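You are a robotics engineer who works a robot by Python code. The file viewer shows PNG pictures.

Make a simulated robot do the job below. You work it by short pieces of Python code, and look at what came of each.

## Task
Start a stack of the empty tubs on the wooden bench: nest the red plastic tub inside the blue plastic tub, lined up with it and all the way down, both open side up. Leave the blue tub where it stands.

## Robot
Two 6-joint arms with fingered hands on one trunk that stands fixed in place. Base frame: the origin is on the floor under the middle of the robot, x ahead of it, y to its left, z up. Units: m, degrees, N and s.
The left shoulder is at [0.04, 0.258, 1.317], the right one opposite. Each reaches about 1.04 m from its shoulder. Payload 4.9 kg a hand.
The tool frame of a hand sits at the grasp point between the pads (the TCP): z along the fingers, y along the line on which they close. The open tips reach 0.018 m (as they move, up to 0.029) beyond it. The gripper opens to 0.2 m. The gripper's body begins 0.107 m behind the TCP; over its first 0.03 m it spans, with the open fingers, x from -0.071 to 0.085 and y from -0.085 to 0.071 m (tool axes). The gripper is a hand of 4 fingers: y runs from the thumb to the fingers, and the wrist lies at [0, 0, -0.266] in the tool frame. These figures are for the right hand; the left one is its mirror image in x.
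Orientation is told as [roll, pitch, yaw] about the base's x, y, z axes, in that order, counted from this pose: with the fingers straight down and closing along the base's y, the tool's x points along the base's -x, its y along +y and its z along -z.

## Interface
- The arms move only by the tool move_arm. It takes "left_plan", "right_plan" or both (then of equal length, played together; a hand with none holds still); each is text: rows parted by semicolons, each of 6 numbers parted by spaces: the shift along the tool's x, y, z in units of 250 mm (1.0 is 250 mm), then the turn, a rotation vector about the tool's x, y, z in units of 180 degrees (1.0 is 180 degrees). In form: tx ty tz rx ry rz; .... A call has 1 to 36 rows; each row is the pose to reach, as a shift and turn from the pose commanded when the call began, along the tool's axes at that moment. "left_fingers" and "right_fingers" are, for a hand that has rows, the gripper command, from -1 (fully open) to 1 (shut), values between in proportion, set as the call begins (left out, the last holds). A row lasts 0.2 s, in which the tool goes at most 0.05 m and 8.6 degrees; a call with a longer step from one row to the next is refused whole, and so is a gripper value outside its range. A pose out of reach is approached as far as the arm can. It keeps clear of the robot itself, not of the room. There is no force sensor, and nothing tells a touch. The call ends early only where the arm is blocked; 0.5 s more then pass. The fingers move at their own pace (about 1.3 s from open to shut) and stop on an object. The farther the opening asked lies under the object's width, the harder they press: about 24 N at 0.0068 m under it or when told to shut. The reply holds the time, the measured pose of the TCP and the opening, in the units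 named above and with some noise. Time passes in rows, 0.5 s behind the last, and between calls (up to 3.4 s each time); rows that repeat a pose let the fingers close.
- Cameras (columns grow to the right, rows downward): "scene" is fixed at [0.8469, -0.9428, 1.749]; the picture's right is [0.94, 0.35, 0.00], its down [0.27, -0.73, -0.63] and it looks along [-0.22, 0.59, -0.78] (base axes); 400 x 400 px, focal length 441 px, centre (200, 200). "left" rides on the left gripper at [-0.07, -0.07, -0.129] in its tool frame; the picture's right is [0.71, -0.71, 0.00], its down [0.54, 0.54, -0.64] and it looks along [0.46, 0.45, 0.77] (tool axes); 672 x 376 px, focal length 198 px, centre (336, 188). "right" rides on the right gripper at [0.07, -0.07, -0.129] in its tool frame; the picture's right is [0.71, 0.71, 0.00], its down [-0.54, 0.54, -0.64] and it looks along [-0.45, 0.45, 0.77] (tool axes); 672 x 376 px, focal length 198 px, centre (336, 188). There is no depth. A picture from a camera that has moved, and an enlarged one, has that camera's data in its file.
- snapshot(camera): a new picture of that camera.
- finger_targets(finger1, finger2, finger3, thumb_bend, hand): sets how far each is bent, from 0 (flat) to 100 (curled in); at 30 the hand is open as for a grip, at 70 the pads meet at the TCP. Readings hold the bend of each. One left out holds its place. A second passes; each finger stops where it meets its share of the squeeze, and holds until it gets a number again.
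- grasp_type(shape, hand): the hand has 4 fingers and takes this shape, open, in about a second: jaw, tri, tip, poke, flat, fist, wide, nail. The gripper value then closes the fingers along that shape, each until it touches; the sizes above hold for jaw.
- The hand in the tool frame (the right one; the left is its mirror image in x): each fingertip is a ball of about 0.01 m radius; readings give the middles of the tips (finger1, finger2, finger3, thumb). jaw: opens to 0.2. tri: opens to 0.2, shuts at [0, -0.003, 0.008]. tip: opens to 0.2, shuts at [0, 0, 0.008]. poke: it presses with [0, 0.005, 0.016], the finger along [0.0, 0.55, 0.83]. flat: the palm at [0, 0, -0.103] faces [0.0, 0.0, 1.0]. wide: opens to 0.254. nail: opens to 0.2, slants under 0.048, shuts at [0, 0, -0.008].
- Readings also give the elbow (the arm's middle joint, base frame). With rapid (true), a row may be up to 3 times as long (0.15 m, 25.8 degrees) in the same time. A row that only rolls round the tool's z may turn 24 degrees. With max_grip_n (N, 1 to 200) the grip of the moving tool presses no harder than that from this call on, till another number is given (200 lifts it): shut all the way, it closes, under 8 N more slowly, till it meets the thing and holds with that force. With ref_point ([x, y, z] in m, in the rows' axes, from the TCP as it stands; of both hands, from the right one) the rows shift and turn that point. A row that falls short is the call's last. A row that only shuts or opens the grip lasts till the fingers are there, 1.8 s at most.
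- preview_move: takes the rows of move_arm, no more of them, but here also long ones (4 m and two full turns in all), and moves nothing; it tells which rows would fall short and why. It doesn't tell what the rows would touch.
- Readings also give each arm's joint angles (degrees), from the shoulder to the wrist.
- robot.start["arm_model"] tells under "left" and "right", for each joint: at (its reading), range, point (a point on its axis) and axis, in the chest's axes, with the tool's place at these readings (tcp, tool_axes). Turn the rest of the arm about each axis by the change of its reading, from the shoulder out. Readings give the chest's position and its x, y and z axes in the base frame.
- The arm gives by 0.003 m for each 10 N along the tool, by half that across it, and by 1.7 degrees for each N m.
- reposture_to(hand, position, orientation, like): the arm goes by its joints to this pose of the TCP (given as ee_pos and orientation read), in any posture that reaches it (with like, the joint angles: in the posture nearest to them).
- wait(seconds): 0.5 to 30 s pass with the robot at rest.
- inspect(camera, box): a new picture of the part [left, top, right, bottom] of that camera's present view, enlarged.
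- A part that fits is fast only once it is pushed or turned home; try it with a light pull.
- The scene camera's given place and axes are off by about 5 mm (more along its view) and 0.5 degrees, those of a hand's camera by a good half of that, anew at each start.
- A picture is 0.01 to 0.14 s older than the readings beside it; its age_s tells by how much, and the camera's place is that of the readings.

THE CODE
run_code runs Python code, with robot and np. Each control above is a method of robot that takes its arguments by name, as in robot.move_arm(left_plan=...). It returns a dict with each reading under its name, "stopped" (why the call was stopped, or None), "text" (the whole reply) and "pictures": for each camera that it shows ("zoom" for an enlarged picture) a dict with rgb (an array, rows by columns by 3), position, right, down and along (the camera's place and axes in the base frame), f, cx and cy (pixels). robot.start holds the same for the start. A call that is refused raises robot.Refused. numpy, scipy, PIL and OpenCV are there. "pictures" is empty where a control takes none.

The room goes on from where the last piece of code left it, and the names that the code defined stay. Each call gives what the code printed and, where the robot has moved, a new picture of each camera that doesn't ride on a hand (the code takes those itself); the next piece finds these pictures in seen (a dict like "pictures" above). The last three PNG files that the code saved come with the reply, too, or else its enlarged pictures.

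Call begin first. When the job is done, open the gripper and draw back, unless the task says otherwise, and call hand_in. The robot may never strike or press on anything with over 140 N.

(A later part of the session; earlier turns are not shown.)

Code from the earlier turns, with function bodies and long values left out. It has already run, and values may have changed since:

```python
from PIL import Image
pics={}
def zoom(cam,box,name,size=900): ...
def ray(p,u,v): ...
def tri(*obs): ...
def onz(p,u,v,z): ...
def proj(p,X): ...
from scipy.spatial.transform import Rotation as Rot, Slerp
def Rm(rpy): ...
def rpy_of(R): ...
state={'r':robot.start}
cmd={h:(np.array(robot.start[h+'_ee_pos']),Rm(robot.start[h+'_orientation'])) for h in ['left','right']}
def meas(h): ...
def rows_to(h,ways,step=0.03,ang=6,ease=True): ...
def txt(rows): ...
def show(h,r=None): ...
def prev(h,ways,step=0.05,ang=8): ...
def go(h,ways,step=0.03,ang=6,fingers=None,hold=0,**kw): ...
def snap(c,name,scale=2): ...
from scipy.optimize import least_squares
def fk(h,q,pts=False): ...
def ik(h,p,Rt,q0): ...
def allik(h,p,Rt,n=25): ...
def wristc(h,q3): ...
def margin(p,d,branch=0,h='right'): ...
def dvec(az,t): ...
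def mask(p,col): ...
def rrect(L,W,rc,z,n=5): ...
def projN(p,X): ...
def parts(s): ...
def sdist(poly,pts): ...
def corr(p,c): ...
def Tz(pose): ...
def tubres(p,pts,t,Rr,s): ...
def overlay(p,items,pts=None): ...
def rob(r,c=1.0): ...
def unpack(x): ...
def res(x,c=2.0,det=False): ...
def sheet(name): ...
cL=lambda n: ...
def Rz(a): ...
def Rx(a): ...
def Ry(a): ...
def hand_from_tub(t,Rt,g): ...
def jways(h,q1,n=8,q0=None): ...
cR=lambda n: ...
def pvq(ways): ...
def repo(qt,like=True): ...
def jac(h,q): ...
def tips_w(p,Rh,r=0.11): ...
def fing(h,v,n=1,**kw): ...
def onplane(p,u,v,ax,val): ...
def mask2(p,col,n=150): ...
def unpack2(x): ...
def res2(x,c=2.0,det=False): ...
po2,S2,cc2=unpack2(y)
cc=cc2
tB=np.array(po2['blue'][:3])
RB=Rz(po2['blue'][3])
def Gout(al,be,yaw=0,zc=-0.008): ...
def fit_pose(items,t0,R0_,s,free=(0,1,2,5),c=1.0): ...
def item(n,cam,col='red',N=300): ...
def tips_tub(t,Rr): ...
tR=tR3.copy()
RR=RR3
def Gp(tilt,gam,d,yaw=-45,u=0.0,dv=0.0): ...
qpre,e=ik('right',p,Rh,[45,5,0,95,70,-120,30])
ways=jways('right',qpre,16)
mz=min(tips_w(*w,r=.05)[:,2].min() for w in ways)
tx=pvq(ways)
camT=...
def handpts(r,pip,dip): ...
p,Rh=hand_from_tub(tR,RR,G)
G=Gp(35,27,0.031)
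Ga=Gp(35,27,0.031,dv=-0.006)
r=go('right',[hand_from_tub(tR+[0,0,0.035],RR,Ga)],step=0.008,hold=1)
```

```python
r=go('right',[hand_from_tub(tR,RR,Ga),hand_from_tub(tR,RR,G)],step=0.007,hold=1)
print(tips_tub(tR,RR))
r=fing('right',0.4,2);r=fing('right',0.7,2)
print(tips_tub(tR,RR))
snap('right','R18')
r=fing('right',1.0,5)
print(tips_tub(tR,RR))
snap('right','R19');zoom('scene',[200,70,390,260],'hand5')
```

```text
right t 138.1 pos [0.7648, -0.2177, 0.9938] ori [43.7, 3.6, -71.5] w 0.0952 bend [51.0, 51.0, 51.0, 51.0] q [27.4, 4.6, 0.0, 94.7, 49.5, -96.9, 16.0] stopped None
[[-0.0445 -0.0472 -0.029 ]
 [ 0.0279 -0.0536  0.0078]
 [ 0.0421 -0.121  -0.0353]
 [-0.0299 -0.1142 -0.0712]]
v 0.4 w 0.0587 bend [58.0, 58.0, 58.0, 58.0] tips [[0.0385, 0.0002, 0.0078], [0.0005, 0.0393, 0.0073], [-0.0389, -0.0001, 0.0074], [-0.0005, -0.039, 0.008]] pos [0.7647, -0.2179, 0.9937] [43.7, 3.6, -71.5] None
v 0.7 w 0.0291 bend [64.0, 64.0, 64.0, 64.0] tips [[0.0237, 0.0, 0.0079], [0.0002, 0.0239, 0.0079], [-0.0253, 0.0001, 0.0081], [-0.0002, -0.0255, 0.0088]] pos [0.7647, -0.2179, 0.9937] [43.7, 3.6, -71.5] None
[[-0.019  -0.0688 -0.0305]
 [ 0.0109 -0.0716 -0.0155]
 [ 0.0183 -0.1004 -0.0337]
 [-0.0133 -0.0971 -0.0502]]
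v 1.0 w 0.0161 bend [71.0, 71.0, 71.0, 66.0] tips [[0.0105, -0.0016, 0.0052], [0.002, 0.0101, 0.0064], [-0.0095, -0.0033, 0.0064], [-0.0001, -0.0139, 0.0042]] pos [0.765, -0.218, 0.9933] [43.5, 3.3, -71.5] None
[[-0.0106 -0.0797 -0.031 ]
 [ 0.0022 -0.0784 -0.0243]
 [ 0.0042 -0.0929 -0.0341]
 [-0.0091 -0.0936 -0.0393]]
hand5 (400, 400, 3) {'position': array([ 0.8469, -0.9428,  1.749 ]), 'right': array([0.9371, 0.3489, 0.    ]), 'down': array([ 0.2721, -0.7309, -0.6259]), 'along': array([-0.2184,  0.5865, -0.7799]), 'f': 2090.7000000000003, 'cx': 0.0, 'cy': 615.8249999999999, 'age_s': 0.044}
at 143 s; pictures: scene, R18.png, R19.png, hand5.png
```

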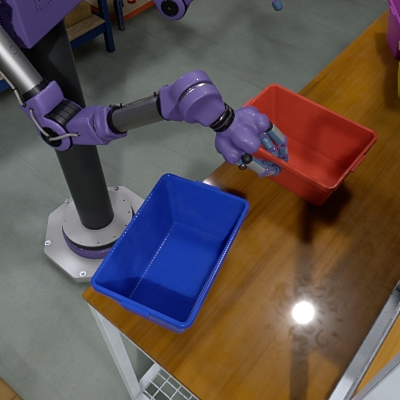

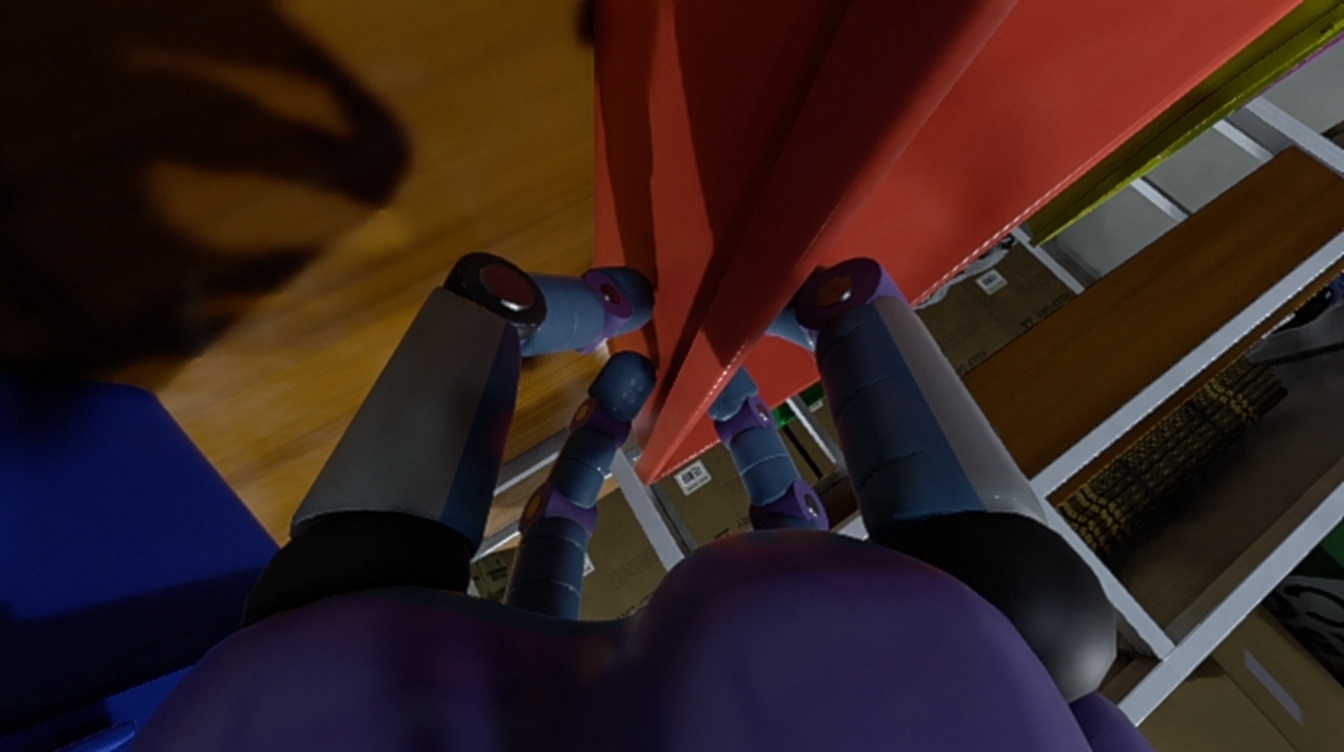

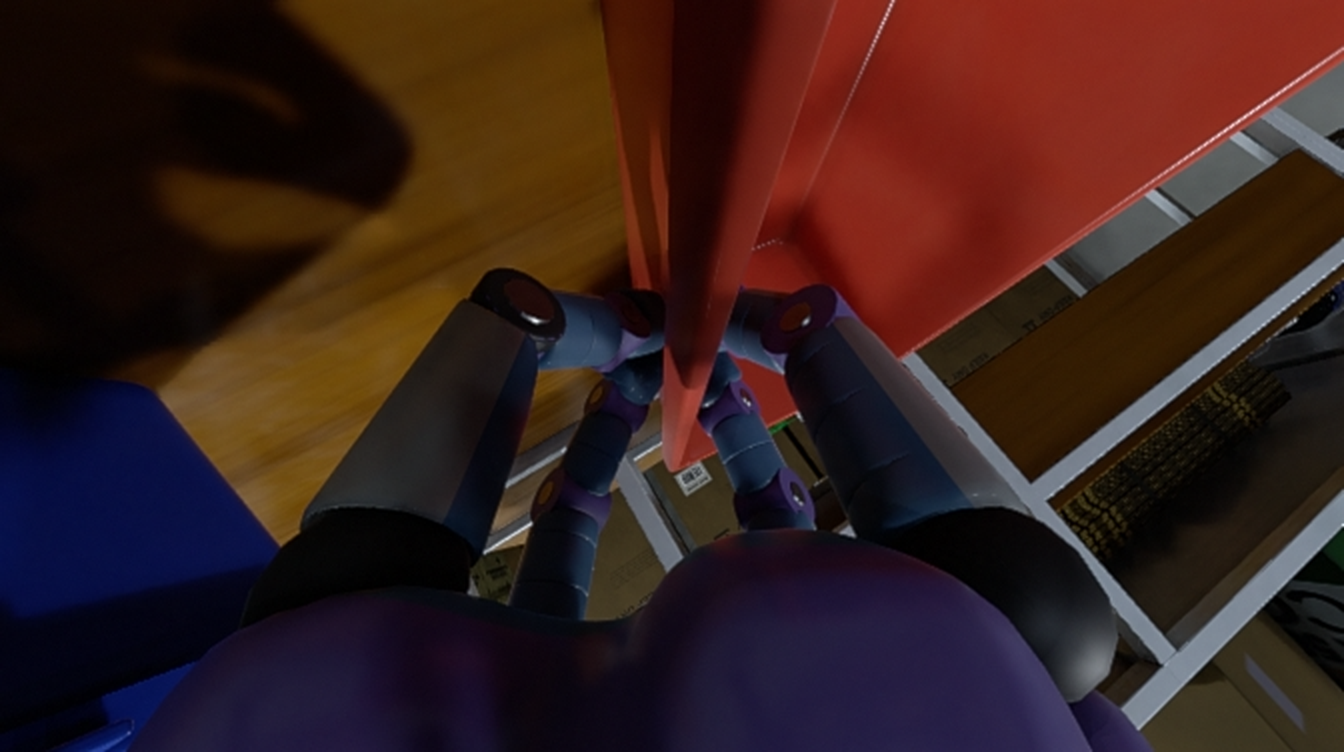

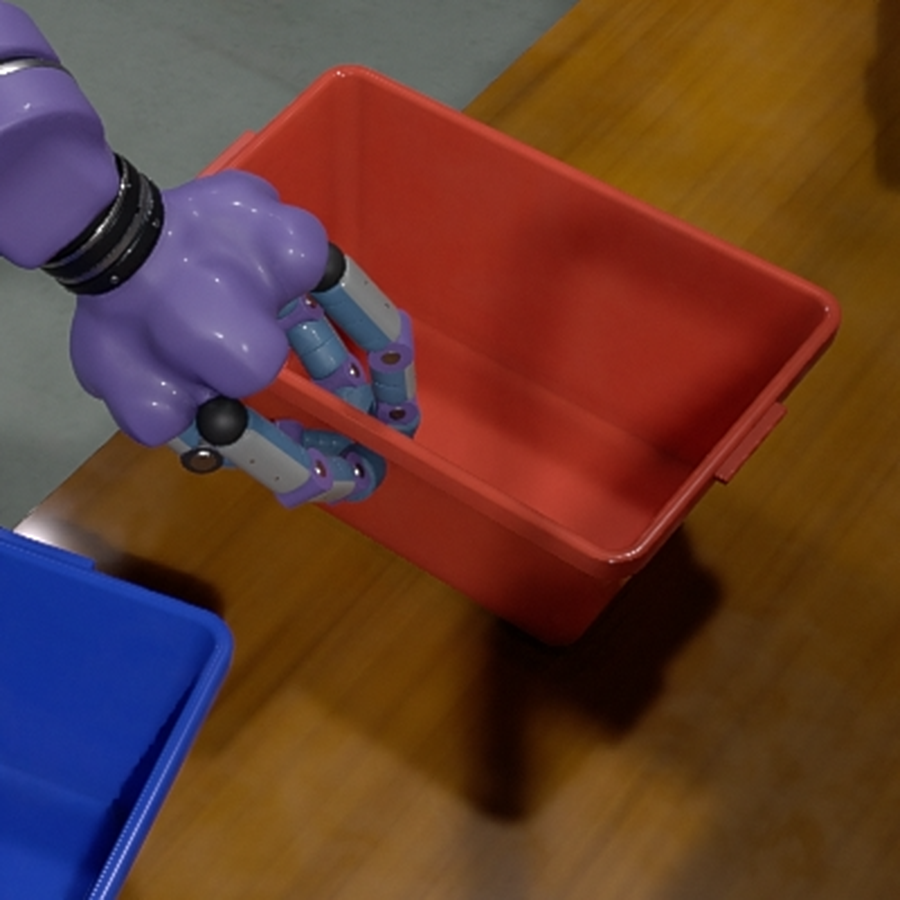

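```python
def rel(t,Rr):
    pm,Rh=meas('right');g=(Rr.T@(pm-t),Rr.T@Rh)
    z=g[1][:,2];print('TCP in tub',g[0].round(4),'tool z in tub',z.round(3),'across',np.degrees(np.arctan2(z[1],-z[2])).round(1),'along',np.degrees(np.arcsin(z[0])).round(1));return g
ALL=(0,1,2,3,4,5)
tH,RH=fit_pose([item('hand5','scene')],tR+[0,0,0.015],Rz(8)@RR@Rx(10),S2,free=ALL);Gh=rel(tH,RH)
p,Rh=cmd['right']
r=go('right',[(p+[0,0,0.03],Rh)],step=0.004,hold=2)
print(r['right_fingertips'])
snap('right','R20');zoom('scene',[200,55,390,245],'hand6')
tH,RH=fit_pose([item('hand6','scene')],tH+[0,0,0.03],RH,S2,free=ALL);Gh=rel(tH,RH)
r=robot.wait(seconds=3);state['r']=r
snap('right','R21');zoom('scene',[200,55,390,245],'hand7')
tH,RH=fit_pose([item('hand7','scene')],tH,RH,S2,free=ALL);Gh=rel(tH,RH)
Image.fromarray(overlay(corr(pics['hand7'],cc['scene']),[(tH,RH,S2)])).save('ov.png')
Image.fromarray(np.vstack([pics['R20']['rgb'],pics['R21']['rgb']])).save('cmp.png')
```

```text
t [ 0.7944 -0.1465  1.0305] rpy [ 10.6   -2.05 -22.3 ] med 0.76
TCP in tub [-0.0013 -0.0829 -0.0223] tool z in tub [ 0.468  0.337 -0.817] across 22.4 along 27.9
right t 145.6 pos [0.7656, -0.2189, 1.0237] ori [43.7, 3.5, -71.5] w 0.016 bend [71.0, 70.0, 71.0, 66.0] q [29.7, 4.8, 0.0, 96.1, 51.4, -101.6, 19.1] stopped None
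[[0.0095, -0.0003, 0.0065], [0.002, 0.0101, 0.0064], [-0.0099, -0.0028, 0.0053], [0.0, -0.0134, 0.0035]]
hand6 (400, 400, 3) {'position': array([ 0.8469, -0.9428,  1.749 ]), 'right': array([0.9371, 0.3489, 0.    ]), 'down': array([ 0.2721, -0.7309, -0.6259]), 'along': array([-0.2184,  0.5865, -0.7799]), 'f': 2090.7000000000003, 'cx': 0.0, 'cy': 686.9250000000001, 'age_s': 0.095}
t [ 0.793  -0.1527  1.0614] rpy [ 13.22  -2.73 -23.38] med 1.88
TCP in tub [-0.0007 -0.0784 -0.0203] tool z in tub [ 0.45   0.311 -0.837] across 20.4 along 26.7
hand7 (400, 400, 3) {'position': array([ 0.8469, -0.9428,  1.749 ]), 'right': array([0.9371, 0.3489, 0.    ]), 'down': array([ 0.2721, -0.7309, -0.6259]), 'along': array([-0.2184,  0.5865, -0.7799]), 'f': 2090.7000000000003, 'cx': 0.0, 'cy': 686.9250000000001, 'age_s': 0.095}
t [ 0.792  -0.1539  1.0629] rpy [ 14.03  -3.06 -23.04] med 1.93
TCP in tub [-0.0009 -0.0775 -0.021 ] tool z in tub [ 0.449  0.295 -0.843] across 19.3 along 26.7
at 149 s; pictures: scene, hand7.png, ov.png, cmp.png
```

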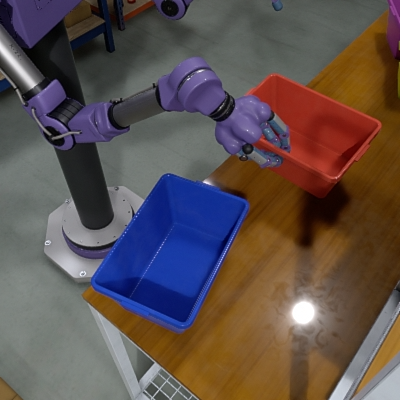

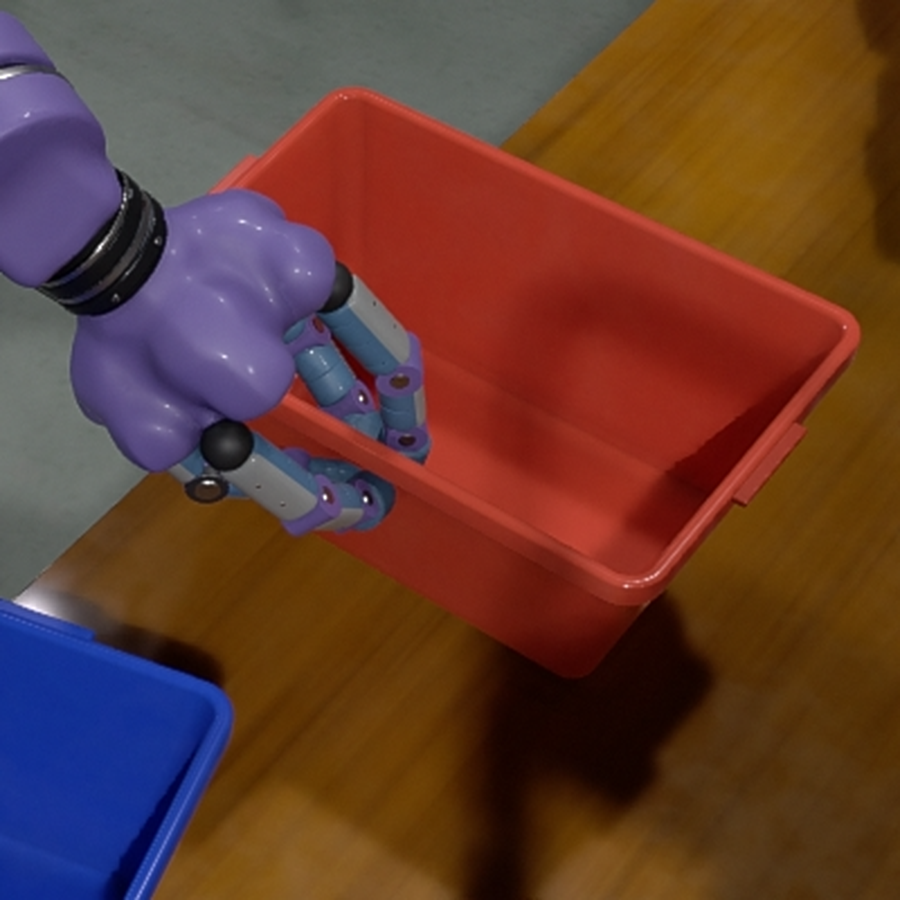

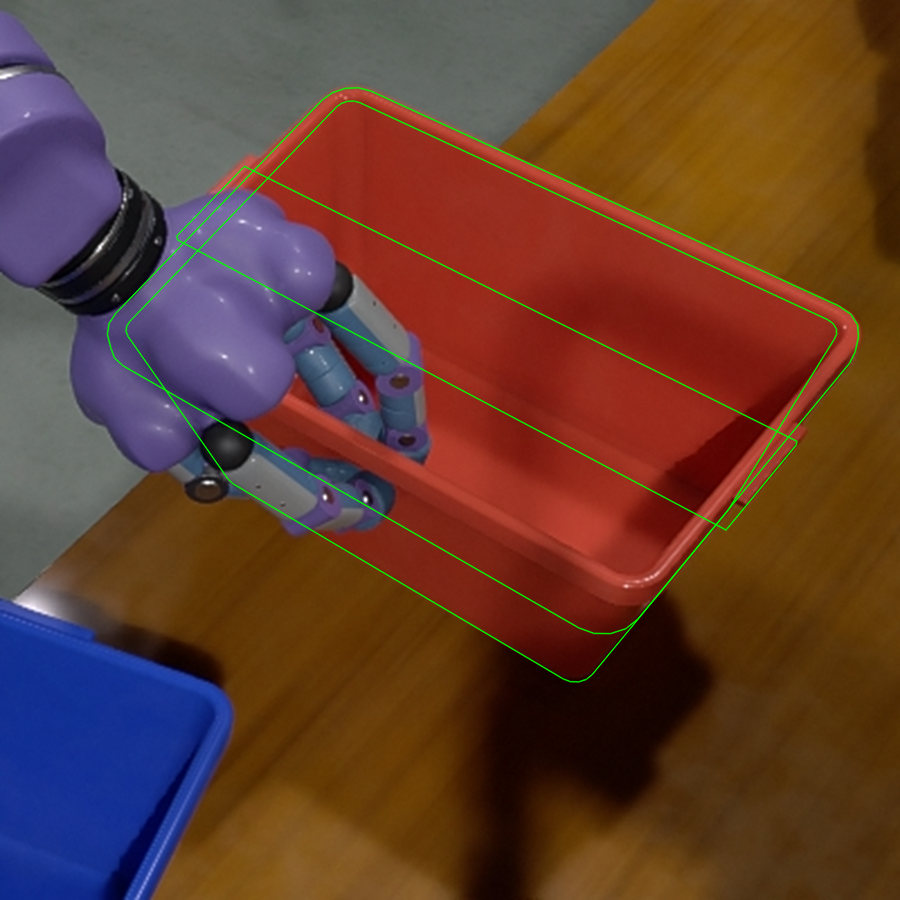

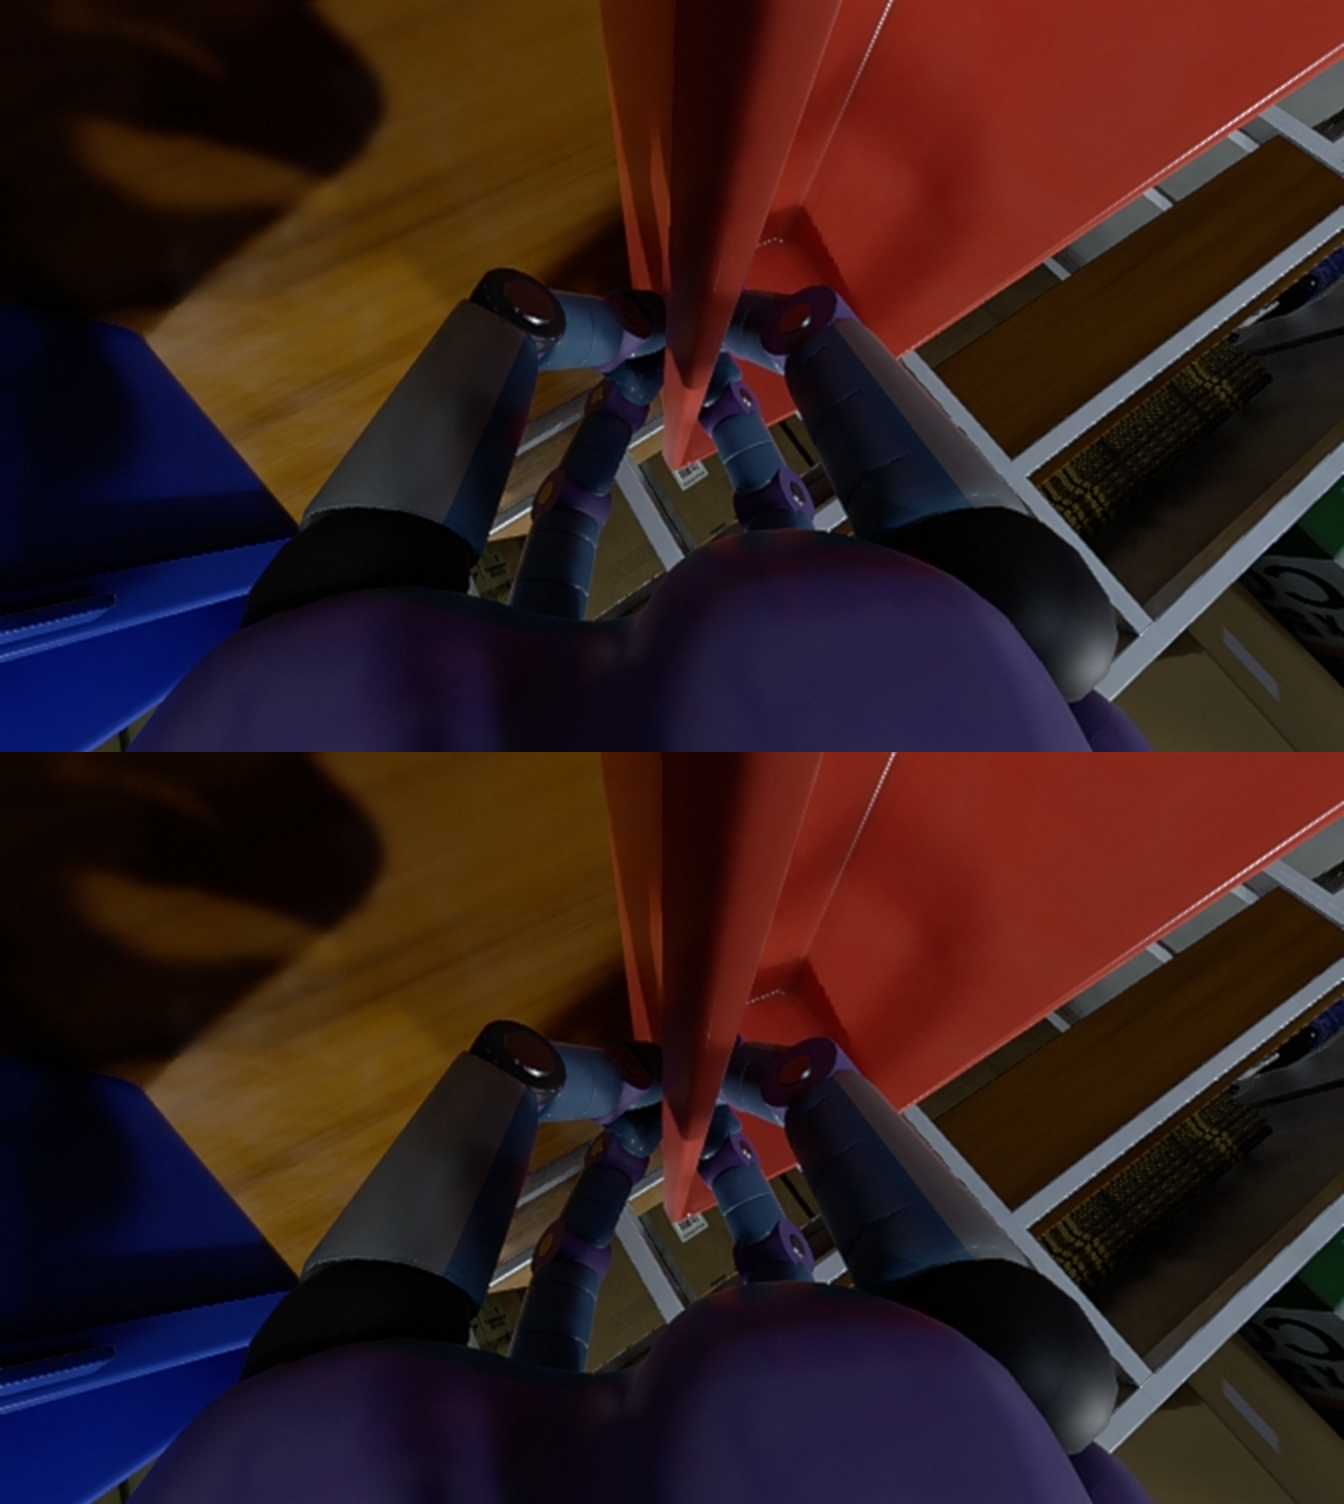

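```python
def linefit_res(p,uvs,A,B):
    # distance (mm) of the rays through uvs from the 3D line A-B
    out=[]
    for u,v in uvs:
        o,d=ray(p,u,v);n=np.cross(d,B-A);n/=np.linalg.norm(n);out.append((A-o)@n/0.001)
    return np.array(out)
def fit_held(items,t0,R0_,kp=(),lines=(),starts=(0,-4,4),c=1.0):
    pm,Rh=meas('right');tc=pm+Rh@np.mean(state['r']['right_fingertips'],0)
    def mk(z): return t0+z[:3],Rot.from_rotvec(z[3:]).as_matrix()@R0_
    def f(z,c):
        t,Rr=mk(z);out=[]
        for p,pts in items:
            out.append(rob(tubres(p,pts,t,Rr,S2)/p['f']*np.linalg.norm(t-p['position'])/0.001,c)*0.5)
        l=Rr.T@(tc-t);out.append([(l[1]+0.0915+0.19*l[2])/0.0005])
        for p,uv,X in kp: out.append((proj(p,t+Rr@X)-uv)/p['f']*np.linalg.norm(t-p['position'])/0.001*2)
        for p,uvs,A,B in lines: out.append(linefit_res(p,uvs,t+Rr@A,t+Rr@B))
        return np.concatenate(out)
    best=None
    for a in starts:
        z=np.r_[0,0,0,R0_[:,0]*np.radians(a)]
        for k in [3*c,c]: s=least_squares(f,z,x_scale=[.001]*3+[.005]*3,args=(k,));z=s.x
        if best is None or s.cost<best.cost:best=s
    t,Rr=mk(best.x);print('t',t.round(4),'rpy',Rot.from_matrix(Rr).as_euler('xyz',degrees=True).round(2),'cost',round(best.cost,1))
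    return t,Rr
L_,W_=S2[0],S2[1];tl,tw,tz=S2[8:11]
ps=corr(pics['hand7'],cc['scene']);pr=corr(pics['R21'],cc['right'])
kp=[(ps,(807,431),np.array([L_/2+tl,tw/2,-tz])),(ps,(744,502),np.array([L_/2+tl,-tw/2,-tz])),(ps,(251,156),np.array([-L_/2-tl,tw/2,-tz]))]
lines=[(pr,[(905,358),(1340,49)],np.array([0,W_/2-0.002,0]),np.array([1,W_/2-0.002,0])),(pr,[(684,464),(800,413)],np.array([L_/2-0.003,0,0]),np.array([L_/2-0.003,1,0])),
 (pr,[(662,0),(664,330)],np.array([0,-W_/2,-S2[4]]),np.array([1,-W_/2,-S2[4]]))]
it=item('hand7','scene')
for k,l in [((),()),(kp,()),(kp,lines)]:
    t_,R_=fit_held([it],np.array([0.796,-0.147,1.055]),Rz(-23)@Rx(10),k,l);g=rel(t_,R_)
tH,RH,Gh=t_,R_,g
Image.fromarray(overlay(ps,[(tH,RH,S2)])).save('ov.png')
```

```text
t [ 0.7949 -0.1419  1.0615] rpy [  8.25  -1.55 -21.13] cost 152.7
TCP in tub [-0.0006 -0.087  -0.0256] tool z in tub [ 0.484  0.364 -0.795] across 24.6 along 29.0
t [ 0.7952 -0.142   1.0642] rpy [  6.54  -1.79 -21.44] cost 160.6
TCP in tub [-0.0007 -0.0865 -0.0309] tool z in tub [ 0.479  0.39  -0.786] across 26.4 along 28.6
t [ 0.7953 -0.1381  1.0601] rpy [  6.76  -1.19 -20.82] cost 189.0
TCP in tub [ 0.0002 -0.0898 -0.0261] tool z in tub [ 0.491  0.382 -0.782] across 26.1 along 29.4
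at 149 s; pictures: ov.png
```

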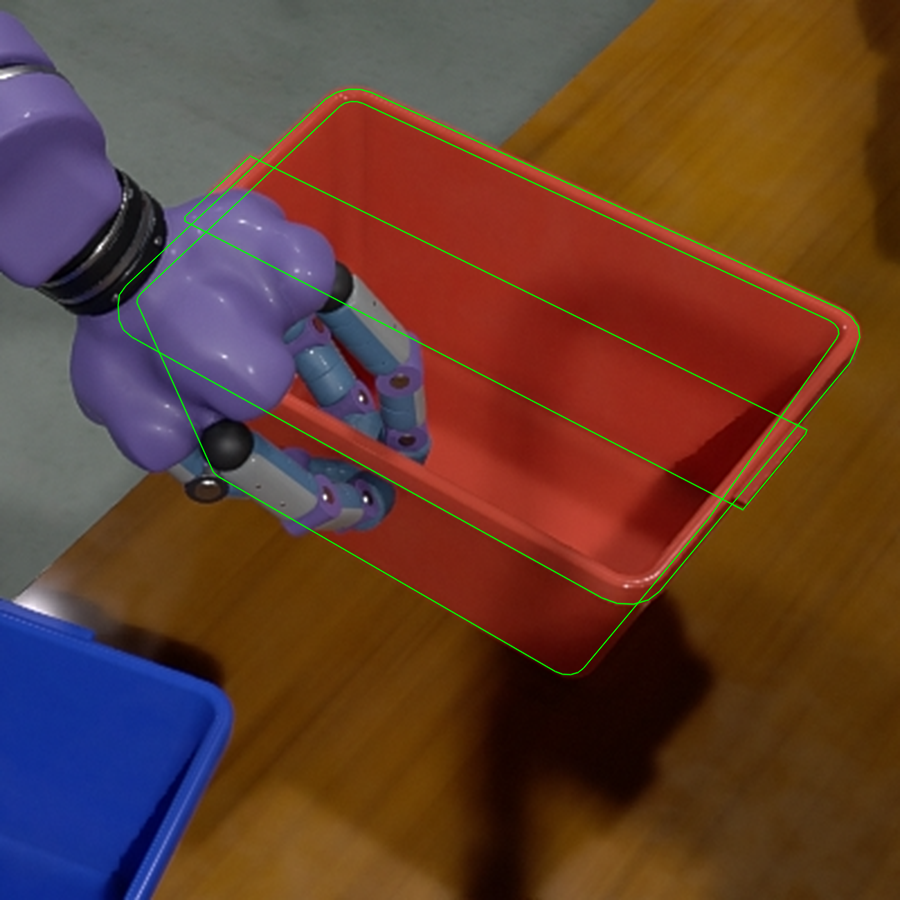

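```python
def tubpts(t,Rr): return np.concatenate(parts(S2))@Rr.T+t
def tub_from_hand(p,Rh,g): 
    Rt=Rh@g[1].T;return p-Rt@g[0],Rt
def tubways(keys,g,step=0.025,ang=5):
    ways=[];ta,Ra=tub_from_hand(*cmd['right'],g)
    for tb,Rb in keys:
        rv=Rot.from_matrix(Ra.T@Rb).as_rotvec()
        n=max(1,int(np.ceil(max(np.linalg.norm(tb-ta)/step,np.degrees(np.linalg.norm(rv))/ang))))
        for i in range(1,n+1):
            ways.append(hand_from_tub(ta+(tb-ta)*i/n,Ra@Rot.from_rotvec(rv*i/n).as_matrix(),g))
        ta,Ra=tb,Rb
    return ways
def check(ways,g,every=2):
    q=np.array(state['r']['right_joint angles'])
    for i,(p,Rh) in enumerate(ways):
        q,e=ik('right',p,Rh,q)
        if i%every==0 or i==len(ways)-1 or e>1e-3:
            t,Rt=tub_from_hand(p,Rh,g);P=tubpts(t,Rt)
            print(i,'tub',t.round(3),'minz %.3f'%P[:,2].min(),'q',q.round(0),'e %.4f'%e,'elbow',fk('right',q,True)[2][3].round(2))
k1=[(np.array([0.795,-0.14,1.195]),Rz(-25)@Rx(8))]
k2=[(np.array([0.75,-0.33,1.2]),Rz(-58)@Rx(12)),(tB+[-0.025,0,0.175],RB@Rx(13))]
w=tubways(k1+k2,Gh);print(len(w));check(w,Gh)
print(pvq(w))
```

```text
24
0 tub [ 0.794 -0.139  1.083] minz 0.939 q [  31.    5.    0.   97.   53. -105.   22.] e 0.0000 elbow [ 0.26 -0.29  1.02]
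2 tub [ 0.795 -0.139  1.128] minz 0.984 q [  35.    4.    0.   99.   55. -112.   28.] e 0.0000 elbow [ 0.28 -0.29  1.03]
4 tub [ 0.795 -0.14   1.173] minz 1.029 q [  39.    4.    0.  100.   58. -119.   35.] e 0.0000 elbow [ 0.3  -0.28  1.05]
6 tub [ 0.789 -0.164  1.196] minz 1.051 q [  40.    6.    0.  103.   59. -123.   42.] e 0.0000 elbow [ 0.3  -0.29  1.05]
8 tub [ 0.778 -0.211  1.197] minz 1.051 q [  36.   10.    0.  108.   59. -123.   50.] e 0.0000 elbow [ 0.28 -0.32  1.04]
10 tub [ 0.767 -0.259  1.198] minz 1.052 q [  33.   14.    0.  113.   58. -124.   58.] e 0.0000 elbow [ 0.27 -0.35  1.03]
12 tub [ 0.756 -0.306  1.199] minz 1.053 q [  31.   19.    0.  116.   57. -124.   67.] e 0.0000 elbow [ 0.25 -0.38  1.03]
14 tub [ 0.736 -0.349  1.199] minz 1.053 q [  28.   24.    0.  120.   58. -127.   76.] e 0.0000 elbow [ 0.23 -0.41  1.03]
16 tub [ 0.708 -0.386  1.198] minz 1.051 q [  25.   29.    0.  124.   60. -131.   87.] e 0.0000 elbow [ 0.21 -0.44  1.03]
18 tub [ 0.68  -0.423  1.197] minz 1.050 q [  22.   36.    0.  127.   64. -134.   99.] e 0.0000 elbow [ 0.18 -0.48  1.05]
20 tub [ 0.652 -0.46   1.196] minz 1.049 q [  18.   44.    0.  130.   69. -138.  112.] e 0.0000 elbow [ 0.16 -0.52  1.07]
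22 tub [ 0.624 -0.497  1.195] minz 1.048 q [  15.   54.    0.  132.   75. -139.  125.] e 0.0000 elbow [ 0.13 -0.56  1.11]
23 tub [ 0.611 -0.516  1.195] minz 1.047 q [  12.   60.    0.  133.   78. -138.  132.] e 0.0000 elbow [ 0.11 -0.58  1.14]
every row is in reach
at 149 s; pictures: scene
```

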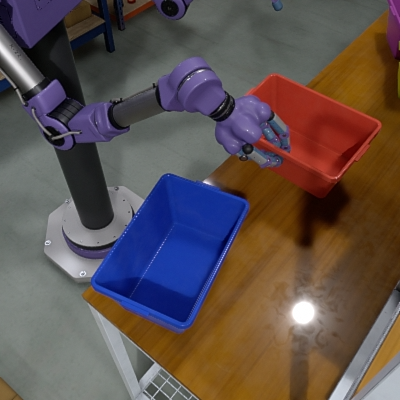

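```python
k1=[(np.array([0.795,-0.14,1.20]),Rz(-25)@Rx(8))]
r=go('right',tubways(k1,Gh,step=0.01,ang=2),hold=1)
print(r['right_fingertips'])
snap('right','R22');zoom('scene',[210,10,400,200],'hand8')
t0,R0_=tub_from_hand(*meas('right'),Gh)
Image.fromarray(overlay(corr(pics['hand8'],cc['scene']),[(t0,R0_,S2)])).save('ov.png')
```

```text
right t 152.5 pos [0.7606, -0.2161, 1.1611] ori [43.5, 5.2, -75.8] w 0.0144 bend [71.0, 70.0, 71.0, 66.0] q [42.1, 3.5, 0.0, 99.3, 59.9, -123.0, 38.5] stopped None
[[0.0095, -0.0003, 0.0065], [0.0012, 0.0104, 0.0066], [-0.0099, -0.0028, 0.0053], [0.0004, -0.0129, 0.0054]]
hand8 (400, 400, 3) {'position': array([ 0.8469, -0.9428,  1.749 ]), 'right': array([0.9371, 0.3489, 0.    ]), 'down': array([ 0.2721, -0.7309, -0.6259]), 'along': array([-0.2184,  0.5865, -0.7799]), 'f': 2090.7000000000003, 'cx': -47.475, 'cy': 900.0, 'age_s': 0.062}
at 153 s; pictures: scene, R22.png, hand8.png, ov.png
```

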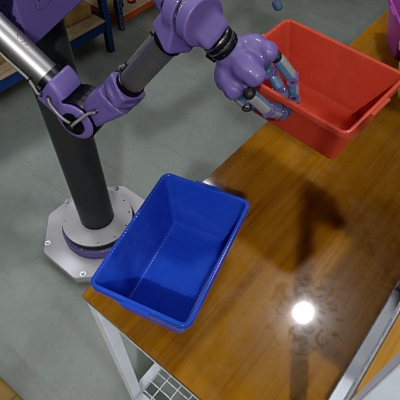

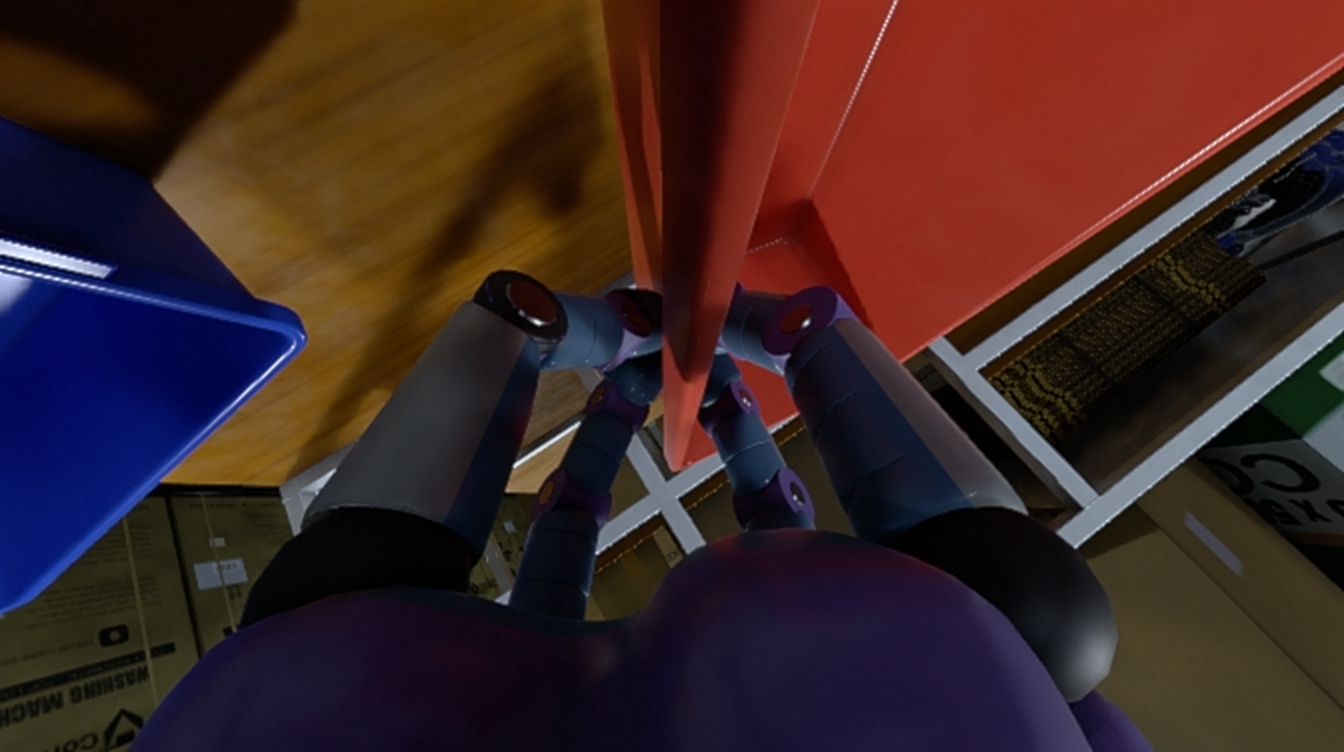

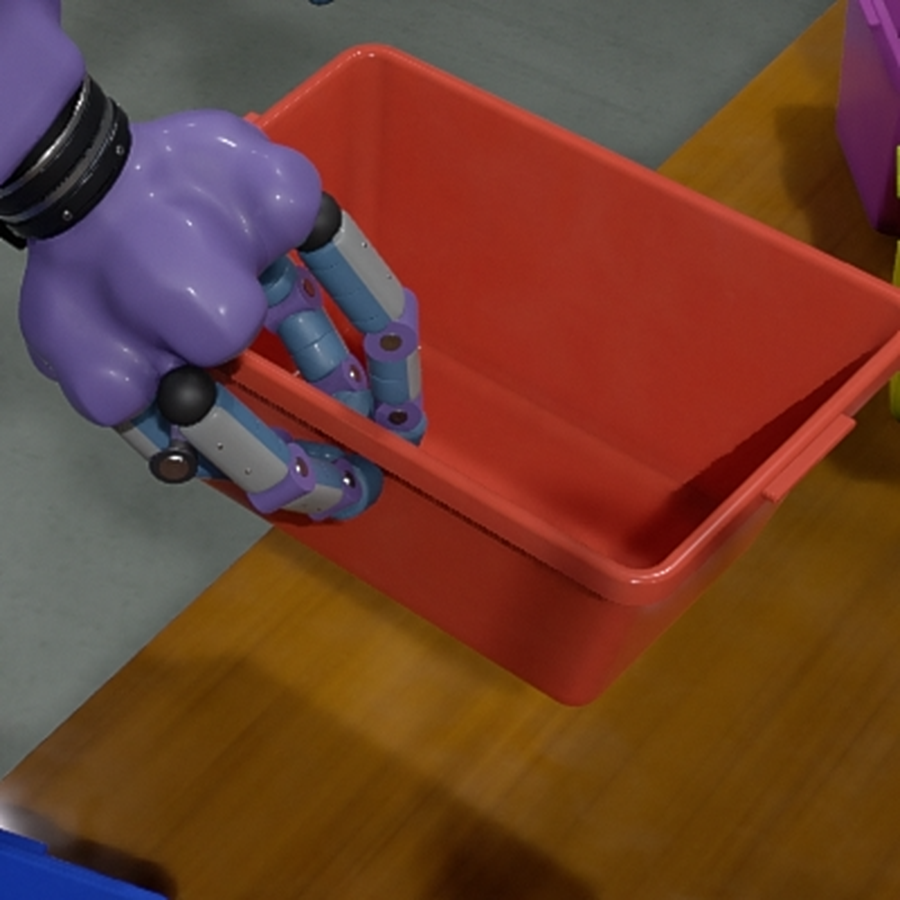

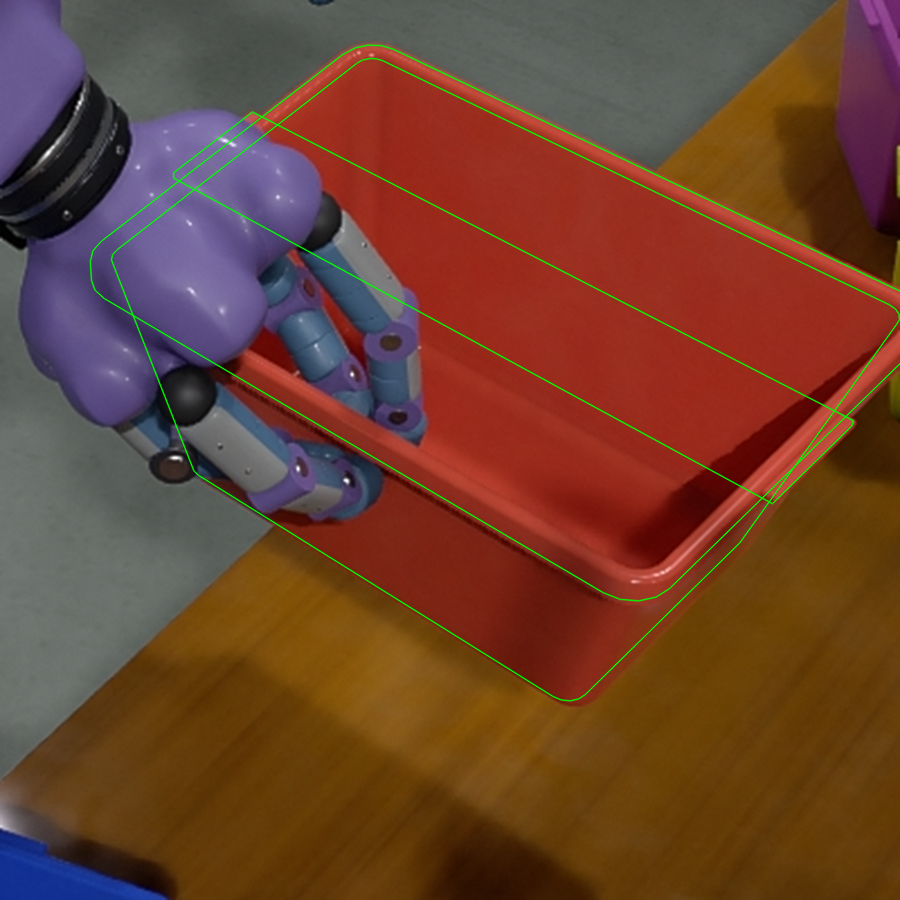

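```python
k2=[(np.array([0.75,-0.33,1.2]),Rz(-58)@Rx(11)),(tB+[-0.02,0,0.175],RB@Rx(12))]
w=tubways(k2,Gh,step=0.014,ang=2.4);print(len(w))
tx=pvq(w);print(tx)
if 'every row' in tx:
    r=go('right',w,hold=1)
    print(r['right_fingertips'])
    snap('right','R23');zoom('scene',[10,90,270,350],'hand9',1000)
    t0,R0_=tub_from_hand(*meas('right'),Gh)
    Image.fromarray(overlay(corr(pics['hand9'],cc['scene']),[(t0,R0_,S2),(tB,RB,S2)])).save('ov.png')
```

```text
31
every row is in reach
right t 159.2 pos [0.5333, -0.5074, 1.1479] ori [46.0, 8.1, -144.4] w 0.0139 bend [71.0, 70.0, 71.0, 66.0] q [14.6, 55.0, 0.0, 131.5, 78.6, -143.9, 130.8] stopped None
[[0.0095, -0.0003, 0.0065], [0.0012, 0.0104, 0.0066], [-0.0097, -0.0032, 0.0056], [-0.0004, -0.0144, 0.0049]]
hand9 (400, 400, 3) {'position': array([ 0.8469, -0.9428,  1.749 ]), 'right': array([0.9371, 0.3489, 0.    ]), 'down': array([ 0.2721, -0.7309, -0.6259]), 'along': array([-0.2184,  0.5865, -0.7799]), 'f': 1697.5, 'cx': 730.75, 'cy': 423.0, 'age_s': 0.096}
at 159 s; pictures: scene, R23.png, hand9.png, ov.png
```

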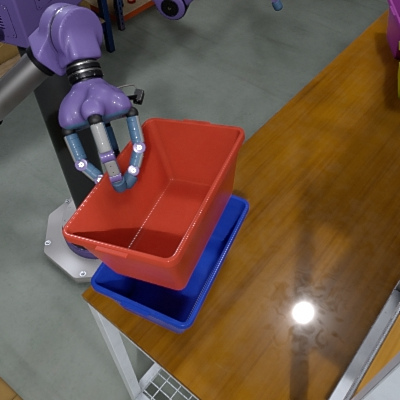

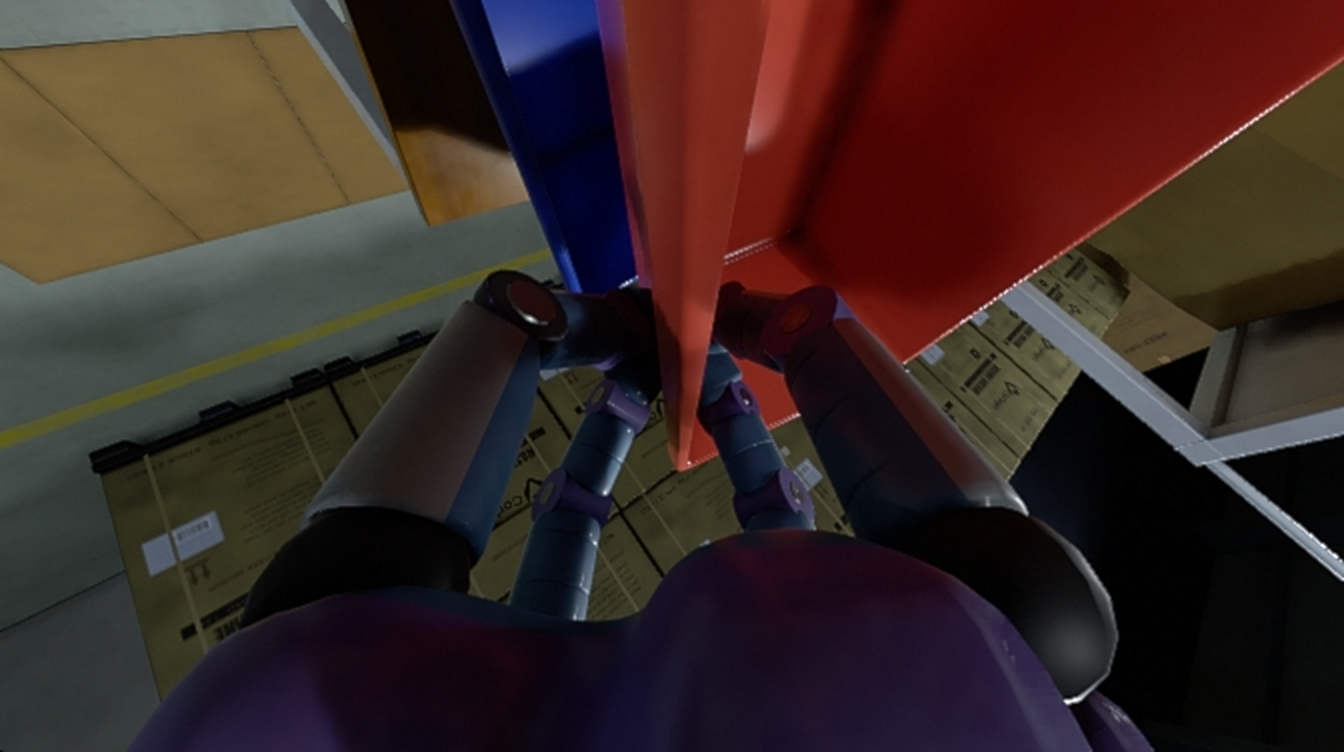

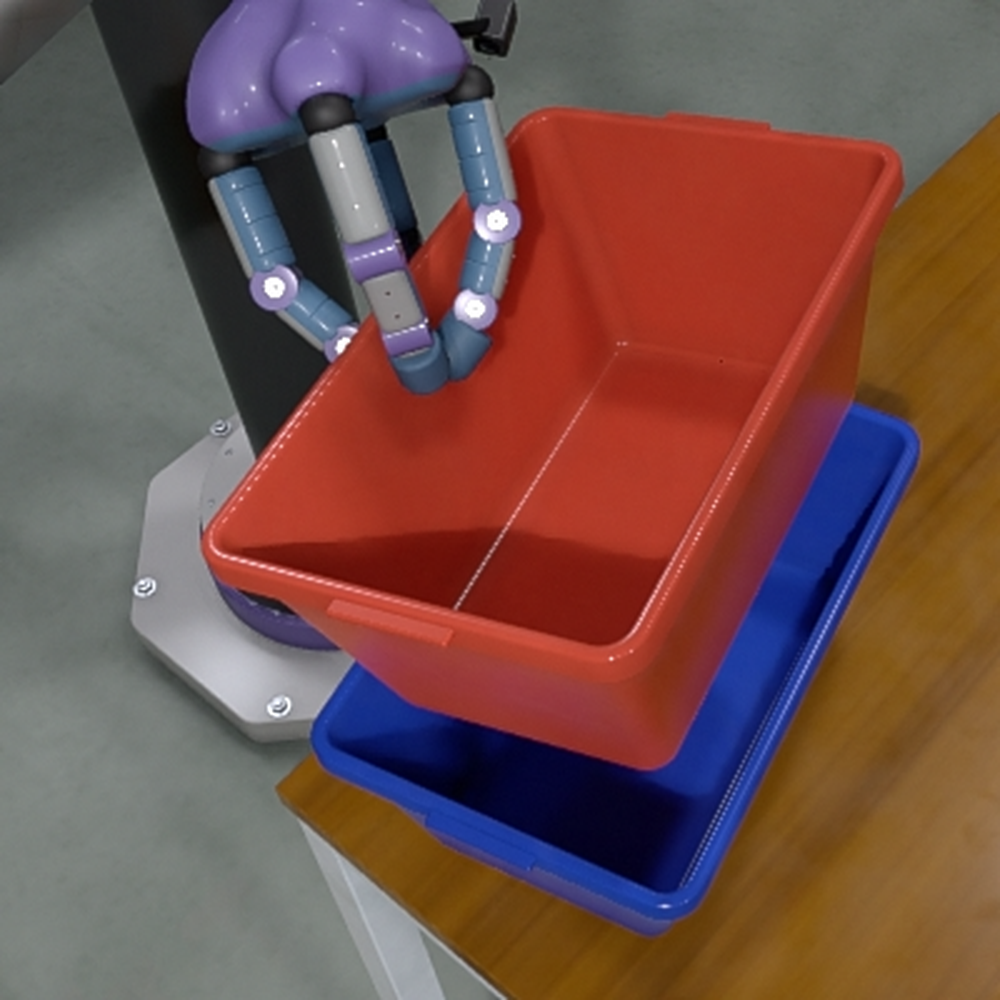

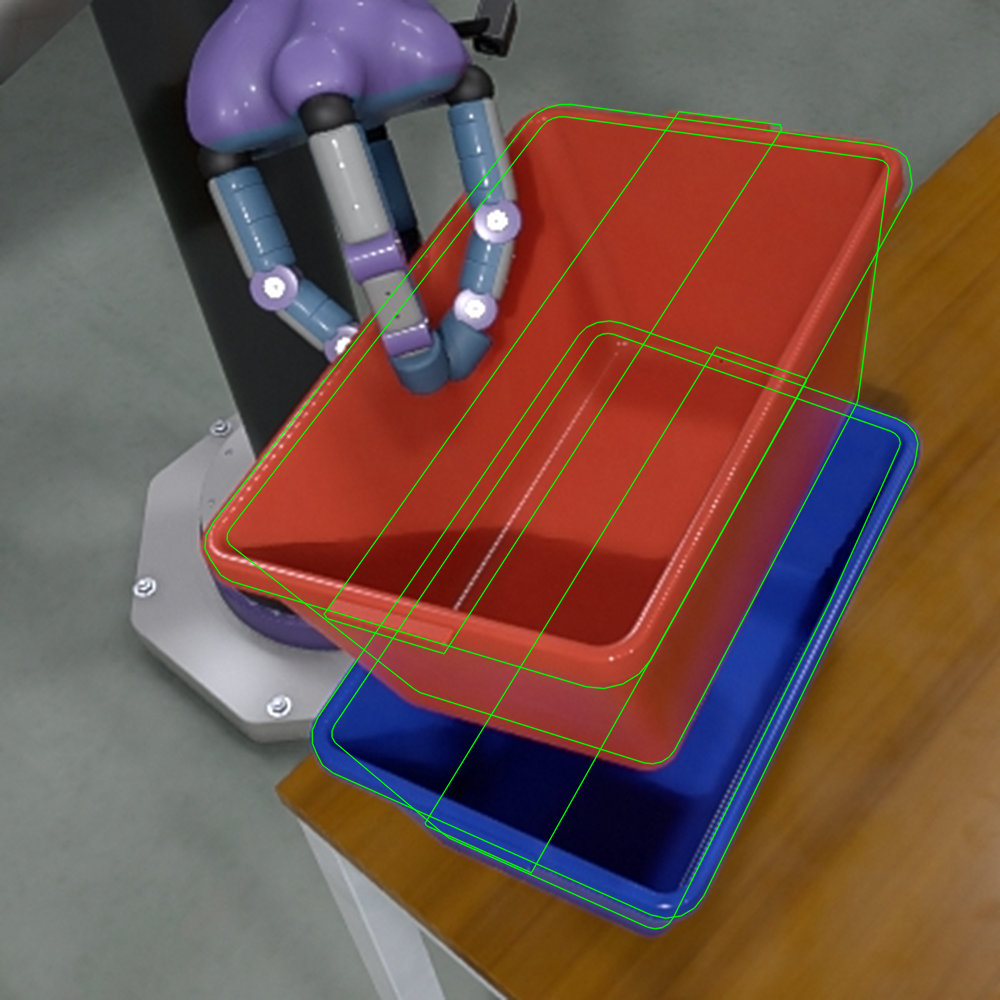

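```python
ps=corr(pics['hand9'],cc['scene']);pr=corr(pics['R23'],cc['right'])
kp=[(ps,(329,611),np.array([L_/2+tl,-tw/2,-tz])),(ps,(447,641),np.array([L_/2+tl,tw/2,-tz])),(ps,(670,114),np.array([-L_/2-tl,-tw/2,-tz])),(ps,(769,123),np.array([-L_/2-tl,tw/2,-tz]))]
lines=[(pr,[(905,363),(1340,61)],np.array([0,W_/2-0.002,0]),np.array([1,W_/2-0.002,0])),(pr,[(690,467),(800,416)],np.array([L_/2-0.003,0,0]),np.array([L_/2-0.003,1,0]))]
it=item('hand9','scene')
for k,l in [((),()),(kp,()),(kp,lines)]:
    t_,R_=fit_held([it],t0,R0_,k,l,starts=(0,));g=rel(t_,R_)
tH,RH,Gh=t_,R_,g
print('blue near rim outer edge resid mm',linefit_res(pr,[(452,0),(563,290)],tB+RB@[0,-W_/2,-S2[4]],tB+RB@[1,-W_/2,-S2[4]]),'inner',linefit_res(pr,[(483,0),(578,290)],tB+RB@[0,-0.093,0],tB+RB@[1,-0.093,0]))
Image.fromarray(overlay(ps,[(tH,RH,S2)])).save('ov.png')
def clear(t,Rr):
    # clearance of the red outer wall to the blue inner wall, on 4 sides (mm), for points under the blue rim
    out={}
    zs=np.linspace(0.013,0.136,40);P=[]
    for d in zs:
        hl,hw=0.1445-0.185*d,0.0945-0.185*d
        P+=[[sx*hl,sy*hw,-d] for sx in(1,-1) for sy in (1,-1)]
    Q=(np.array(P)@Rr.T+t-tB)@RB;Q=Q[Q[:,2]<0.003]
    if not len(Q):return None
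    hl=0.1425+0.185*Q[:,2];hw=0.0925+0.185*Q[:,2]
    return (1000*np.array([(hl-Q[:,0]).min(),(hl+Q[:,0]).min(),(hw-Q[:,1]).min(),(hw+Q[:,1]).min()])).round(1)
q=np.array(state['r']['right_joint angles'])
for s,tilt,dv in [(0.16,11,-0.023),(0.13,9,-0.02),(0.11,7,-0.014),(0.09,5,-0.009),(0.07,3,-0.005),(0.05,1.5,-0.002),(0.04,0,0),(0.04,-2,0.002)]:
    t=tB+RB@[0,dv,s];Rr=RB@Rx(tilt);p,Rh=hand_from_tub(t,Rr,Gh);q,e=ik('right',p,Rh,q)
    th=RB.T@(p+Rh@np.array(state['r']['right_fingertips'][3])-tB);dp=RB.T@(p+Rh@np.array([0,-0.031,-0.009])-tB);pp=RB.T@(p+Rh@np.array([0,-0.058,-0.044])-tB)
    print(s,tilt,clear(t,Rr),q.round(0),round(e,4),'thumb tip',th.round(3),'dip',dp.round(3),'pip',pp.round(3))
```

```text
t [ 0.613  -0.5156  1.1914] rpy [ 11.7   -0.11 -93.2 ] cost 67.0
TCP in tub [-0.0038 -0.0872 -0.0263] tool z in tub [ 0.498  0.376 -0.781] across 25.7 along 29.9
t [ 0.6133 -0.5112  1.1909] rpy [ 11.6   -1.2  -92.58] cost 81.6
TCP in tub [-0.0011 -0.0871 -0.026 ] tool z in tub [ 0.49   0.37  -0.789] across 25.2 along 29.4
t [ 0.6134 -0.5118  1.1917] rpy [ 11.89  -1.27 -92.55] cost 86.1
TCP in tub [-0.0018 -0.0875 -0.0263] tool z in tub [ 0.49   0.366 -0.791] across 24.8 along 29.3
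blue near rim outer edge resid mm [4.78508493 1.039778  ] inner [2.90554739e+00 2.11542379e-03]
0.16 11 None [  15.   51.    0.  131.   79. -148.  133.] 0.0 thumb tip [-0.008 -0.107  0.104] dip [-0.026 -0.12   0.102] pip [-0.06  -0.147  0.108]
0.13 9 [ 20.2  20.2 156.9  19.4] [  13.   48.    0.  129.   75. -147.  129.] 0.0 thumb tip [-0.008 -0.106  0.077] dip [-0.026 -0.119  0.076] pip [-0.06  -0.146  0.083]
0.11 7 [16.8 16.8 18.  15.7] [  13.   44.    0.  127.   72. -148.  126.] 0.0 thumb tip [-0.008 -0.102  0.06 ] dip [-0.026 -0.114  0.059] pip [-0.06  -0.142  0.067]
0.09 5 [13.4 13.4 13.3 11.9] [  13.   40.    0.  125.   69. -148.  123.] 0.0 thumb tip [-0.008 -0.098  0.043] dip [-0.026 -0.111  0.043] pip [-0.06  -0.138  0.052]
0.07 3 [10.2 10.2  9.6  8.6] [  13.   38.    0.  123.   66. -148.  120.] 0.0 thumb tip [-0.008 -0.096  0.026] dip [-0.026 -0.109  0.026] pip [-0.06  -0.135  0.036]
0.05 1.5 [6.8 6.8 6.1 6.1] [  13.   35.    0.  122.   62. -146.  117.] 0.0 thumb tip [-0.008 -0.094  0.009] dip [-0.026 -0.107  0.009] pip [-0.06  -0.133  0.02 ]
0.04 0 [5.4 5.4 5.4 5.4] [  13.   34.    0.  120.   62. -147.  116.] 0.0 thumb tip [-0.008 -0.093  0.001] dip [-0.026 -0.106  0.002] pip [-0.06  -0.132  0.013]
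0.04 -2 [4.8 4.8 4.1 3.2] [  15.   33.    0.  119.   65. -152.  117.] 0.0 thumb tip [-0.008 -0.092  0.004] dip [-0.026 -0.105  0.006] pip [-0.06  -0.131  0.018]
at 159 s; pictures: ov.png
```

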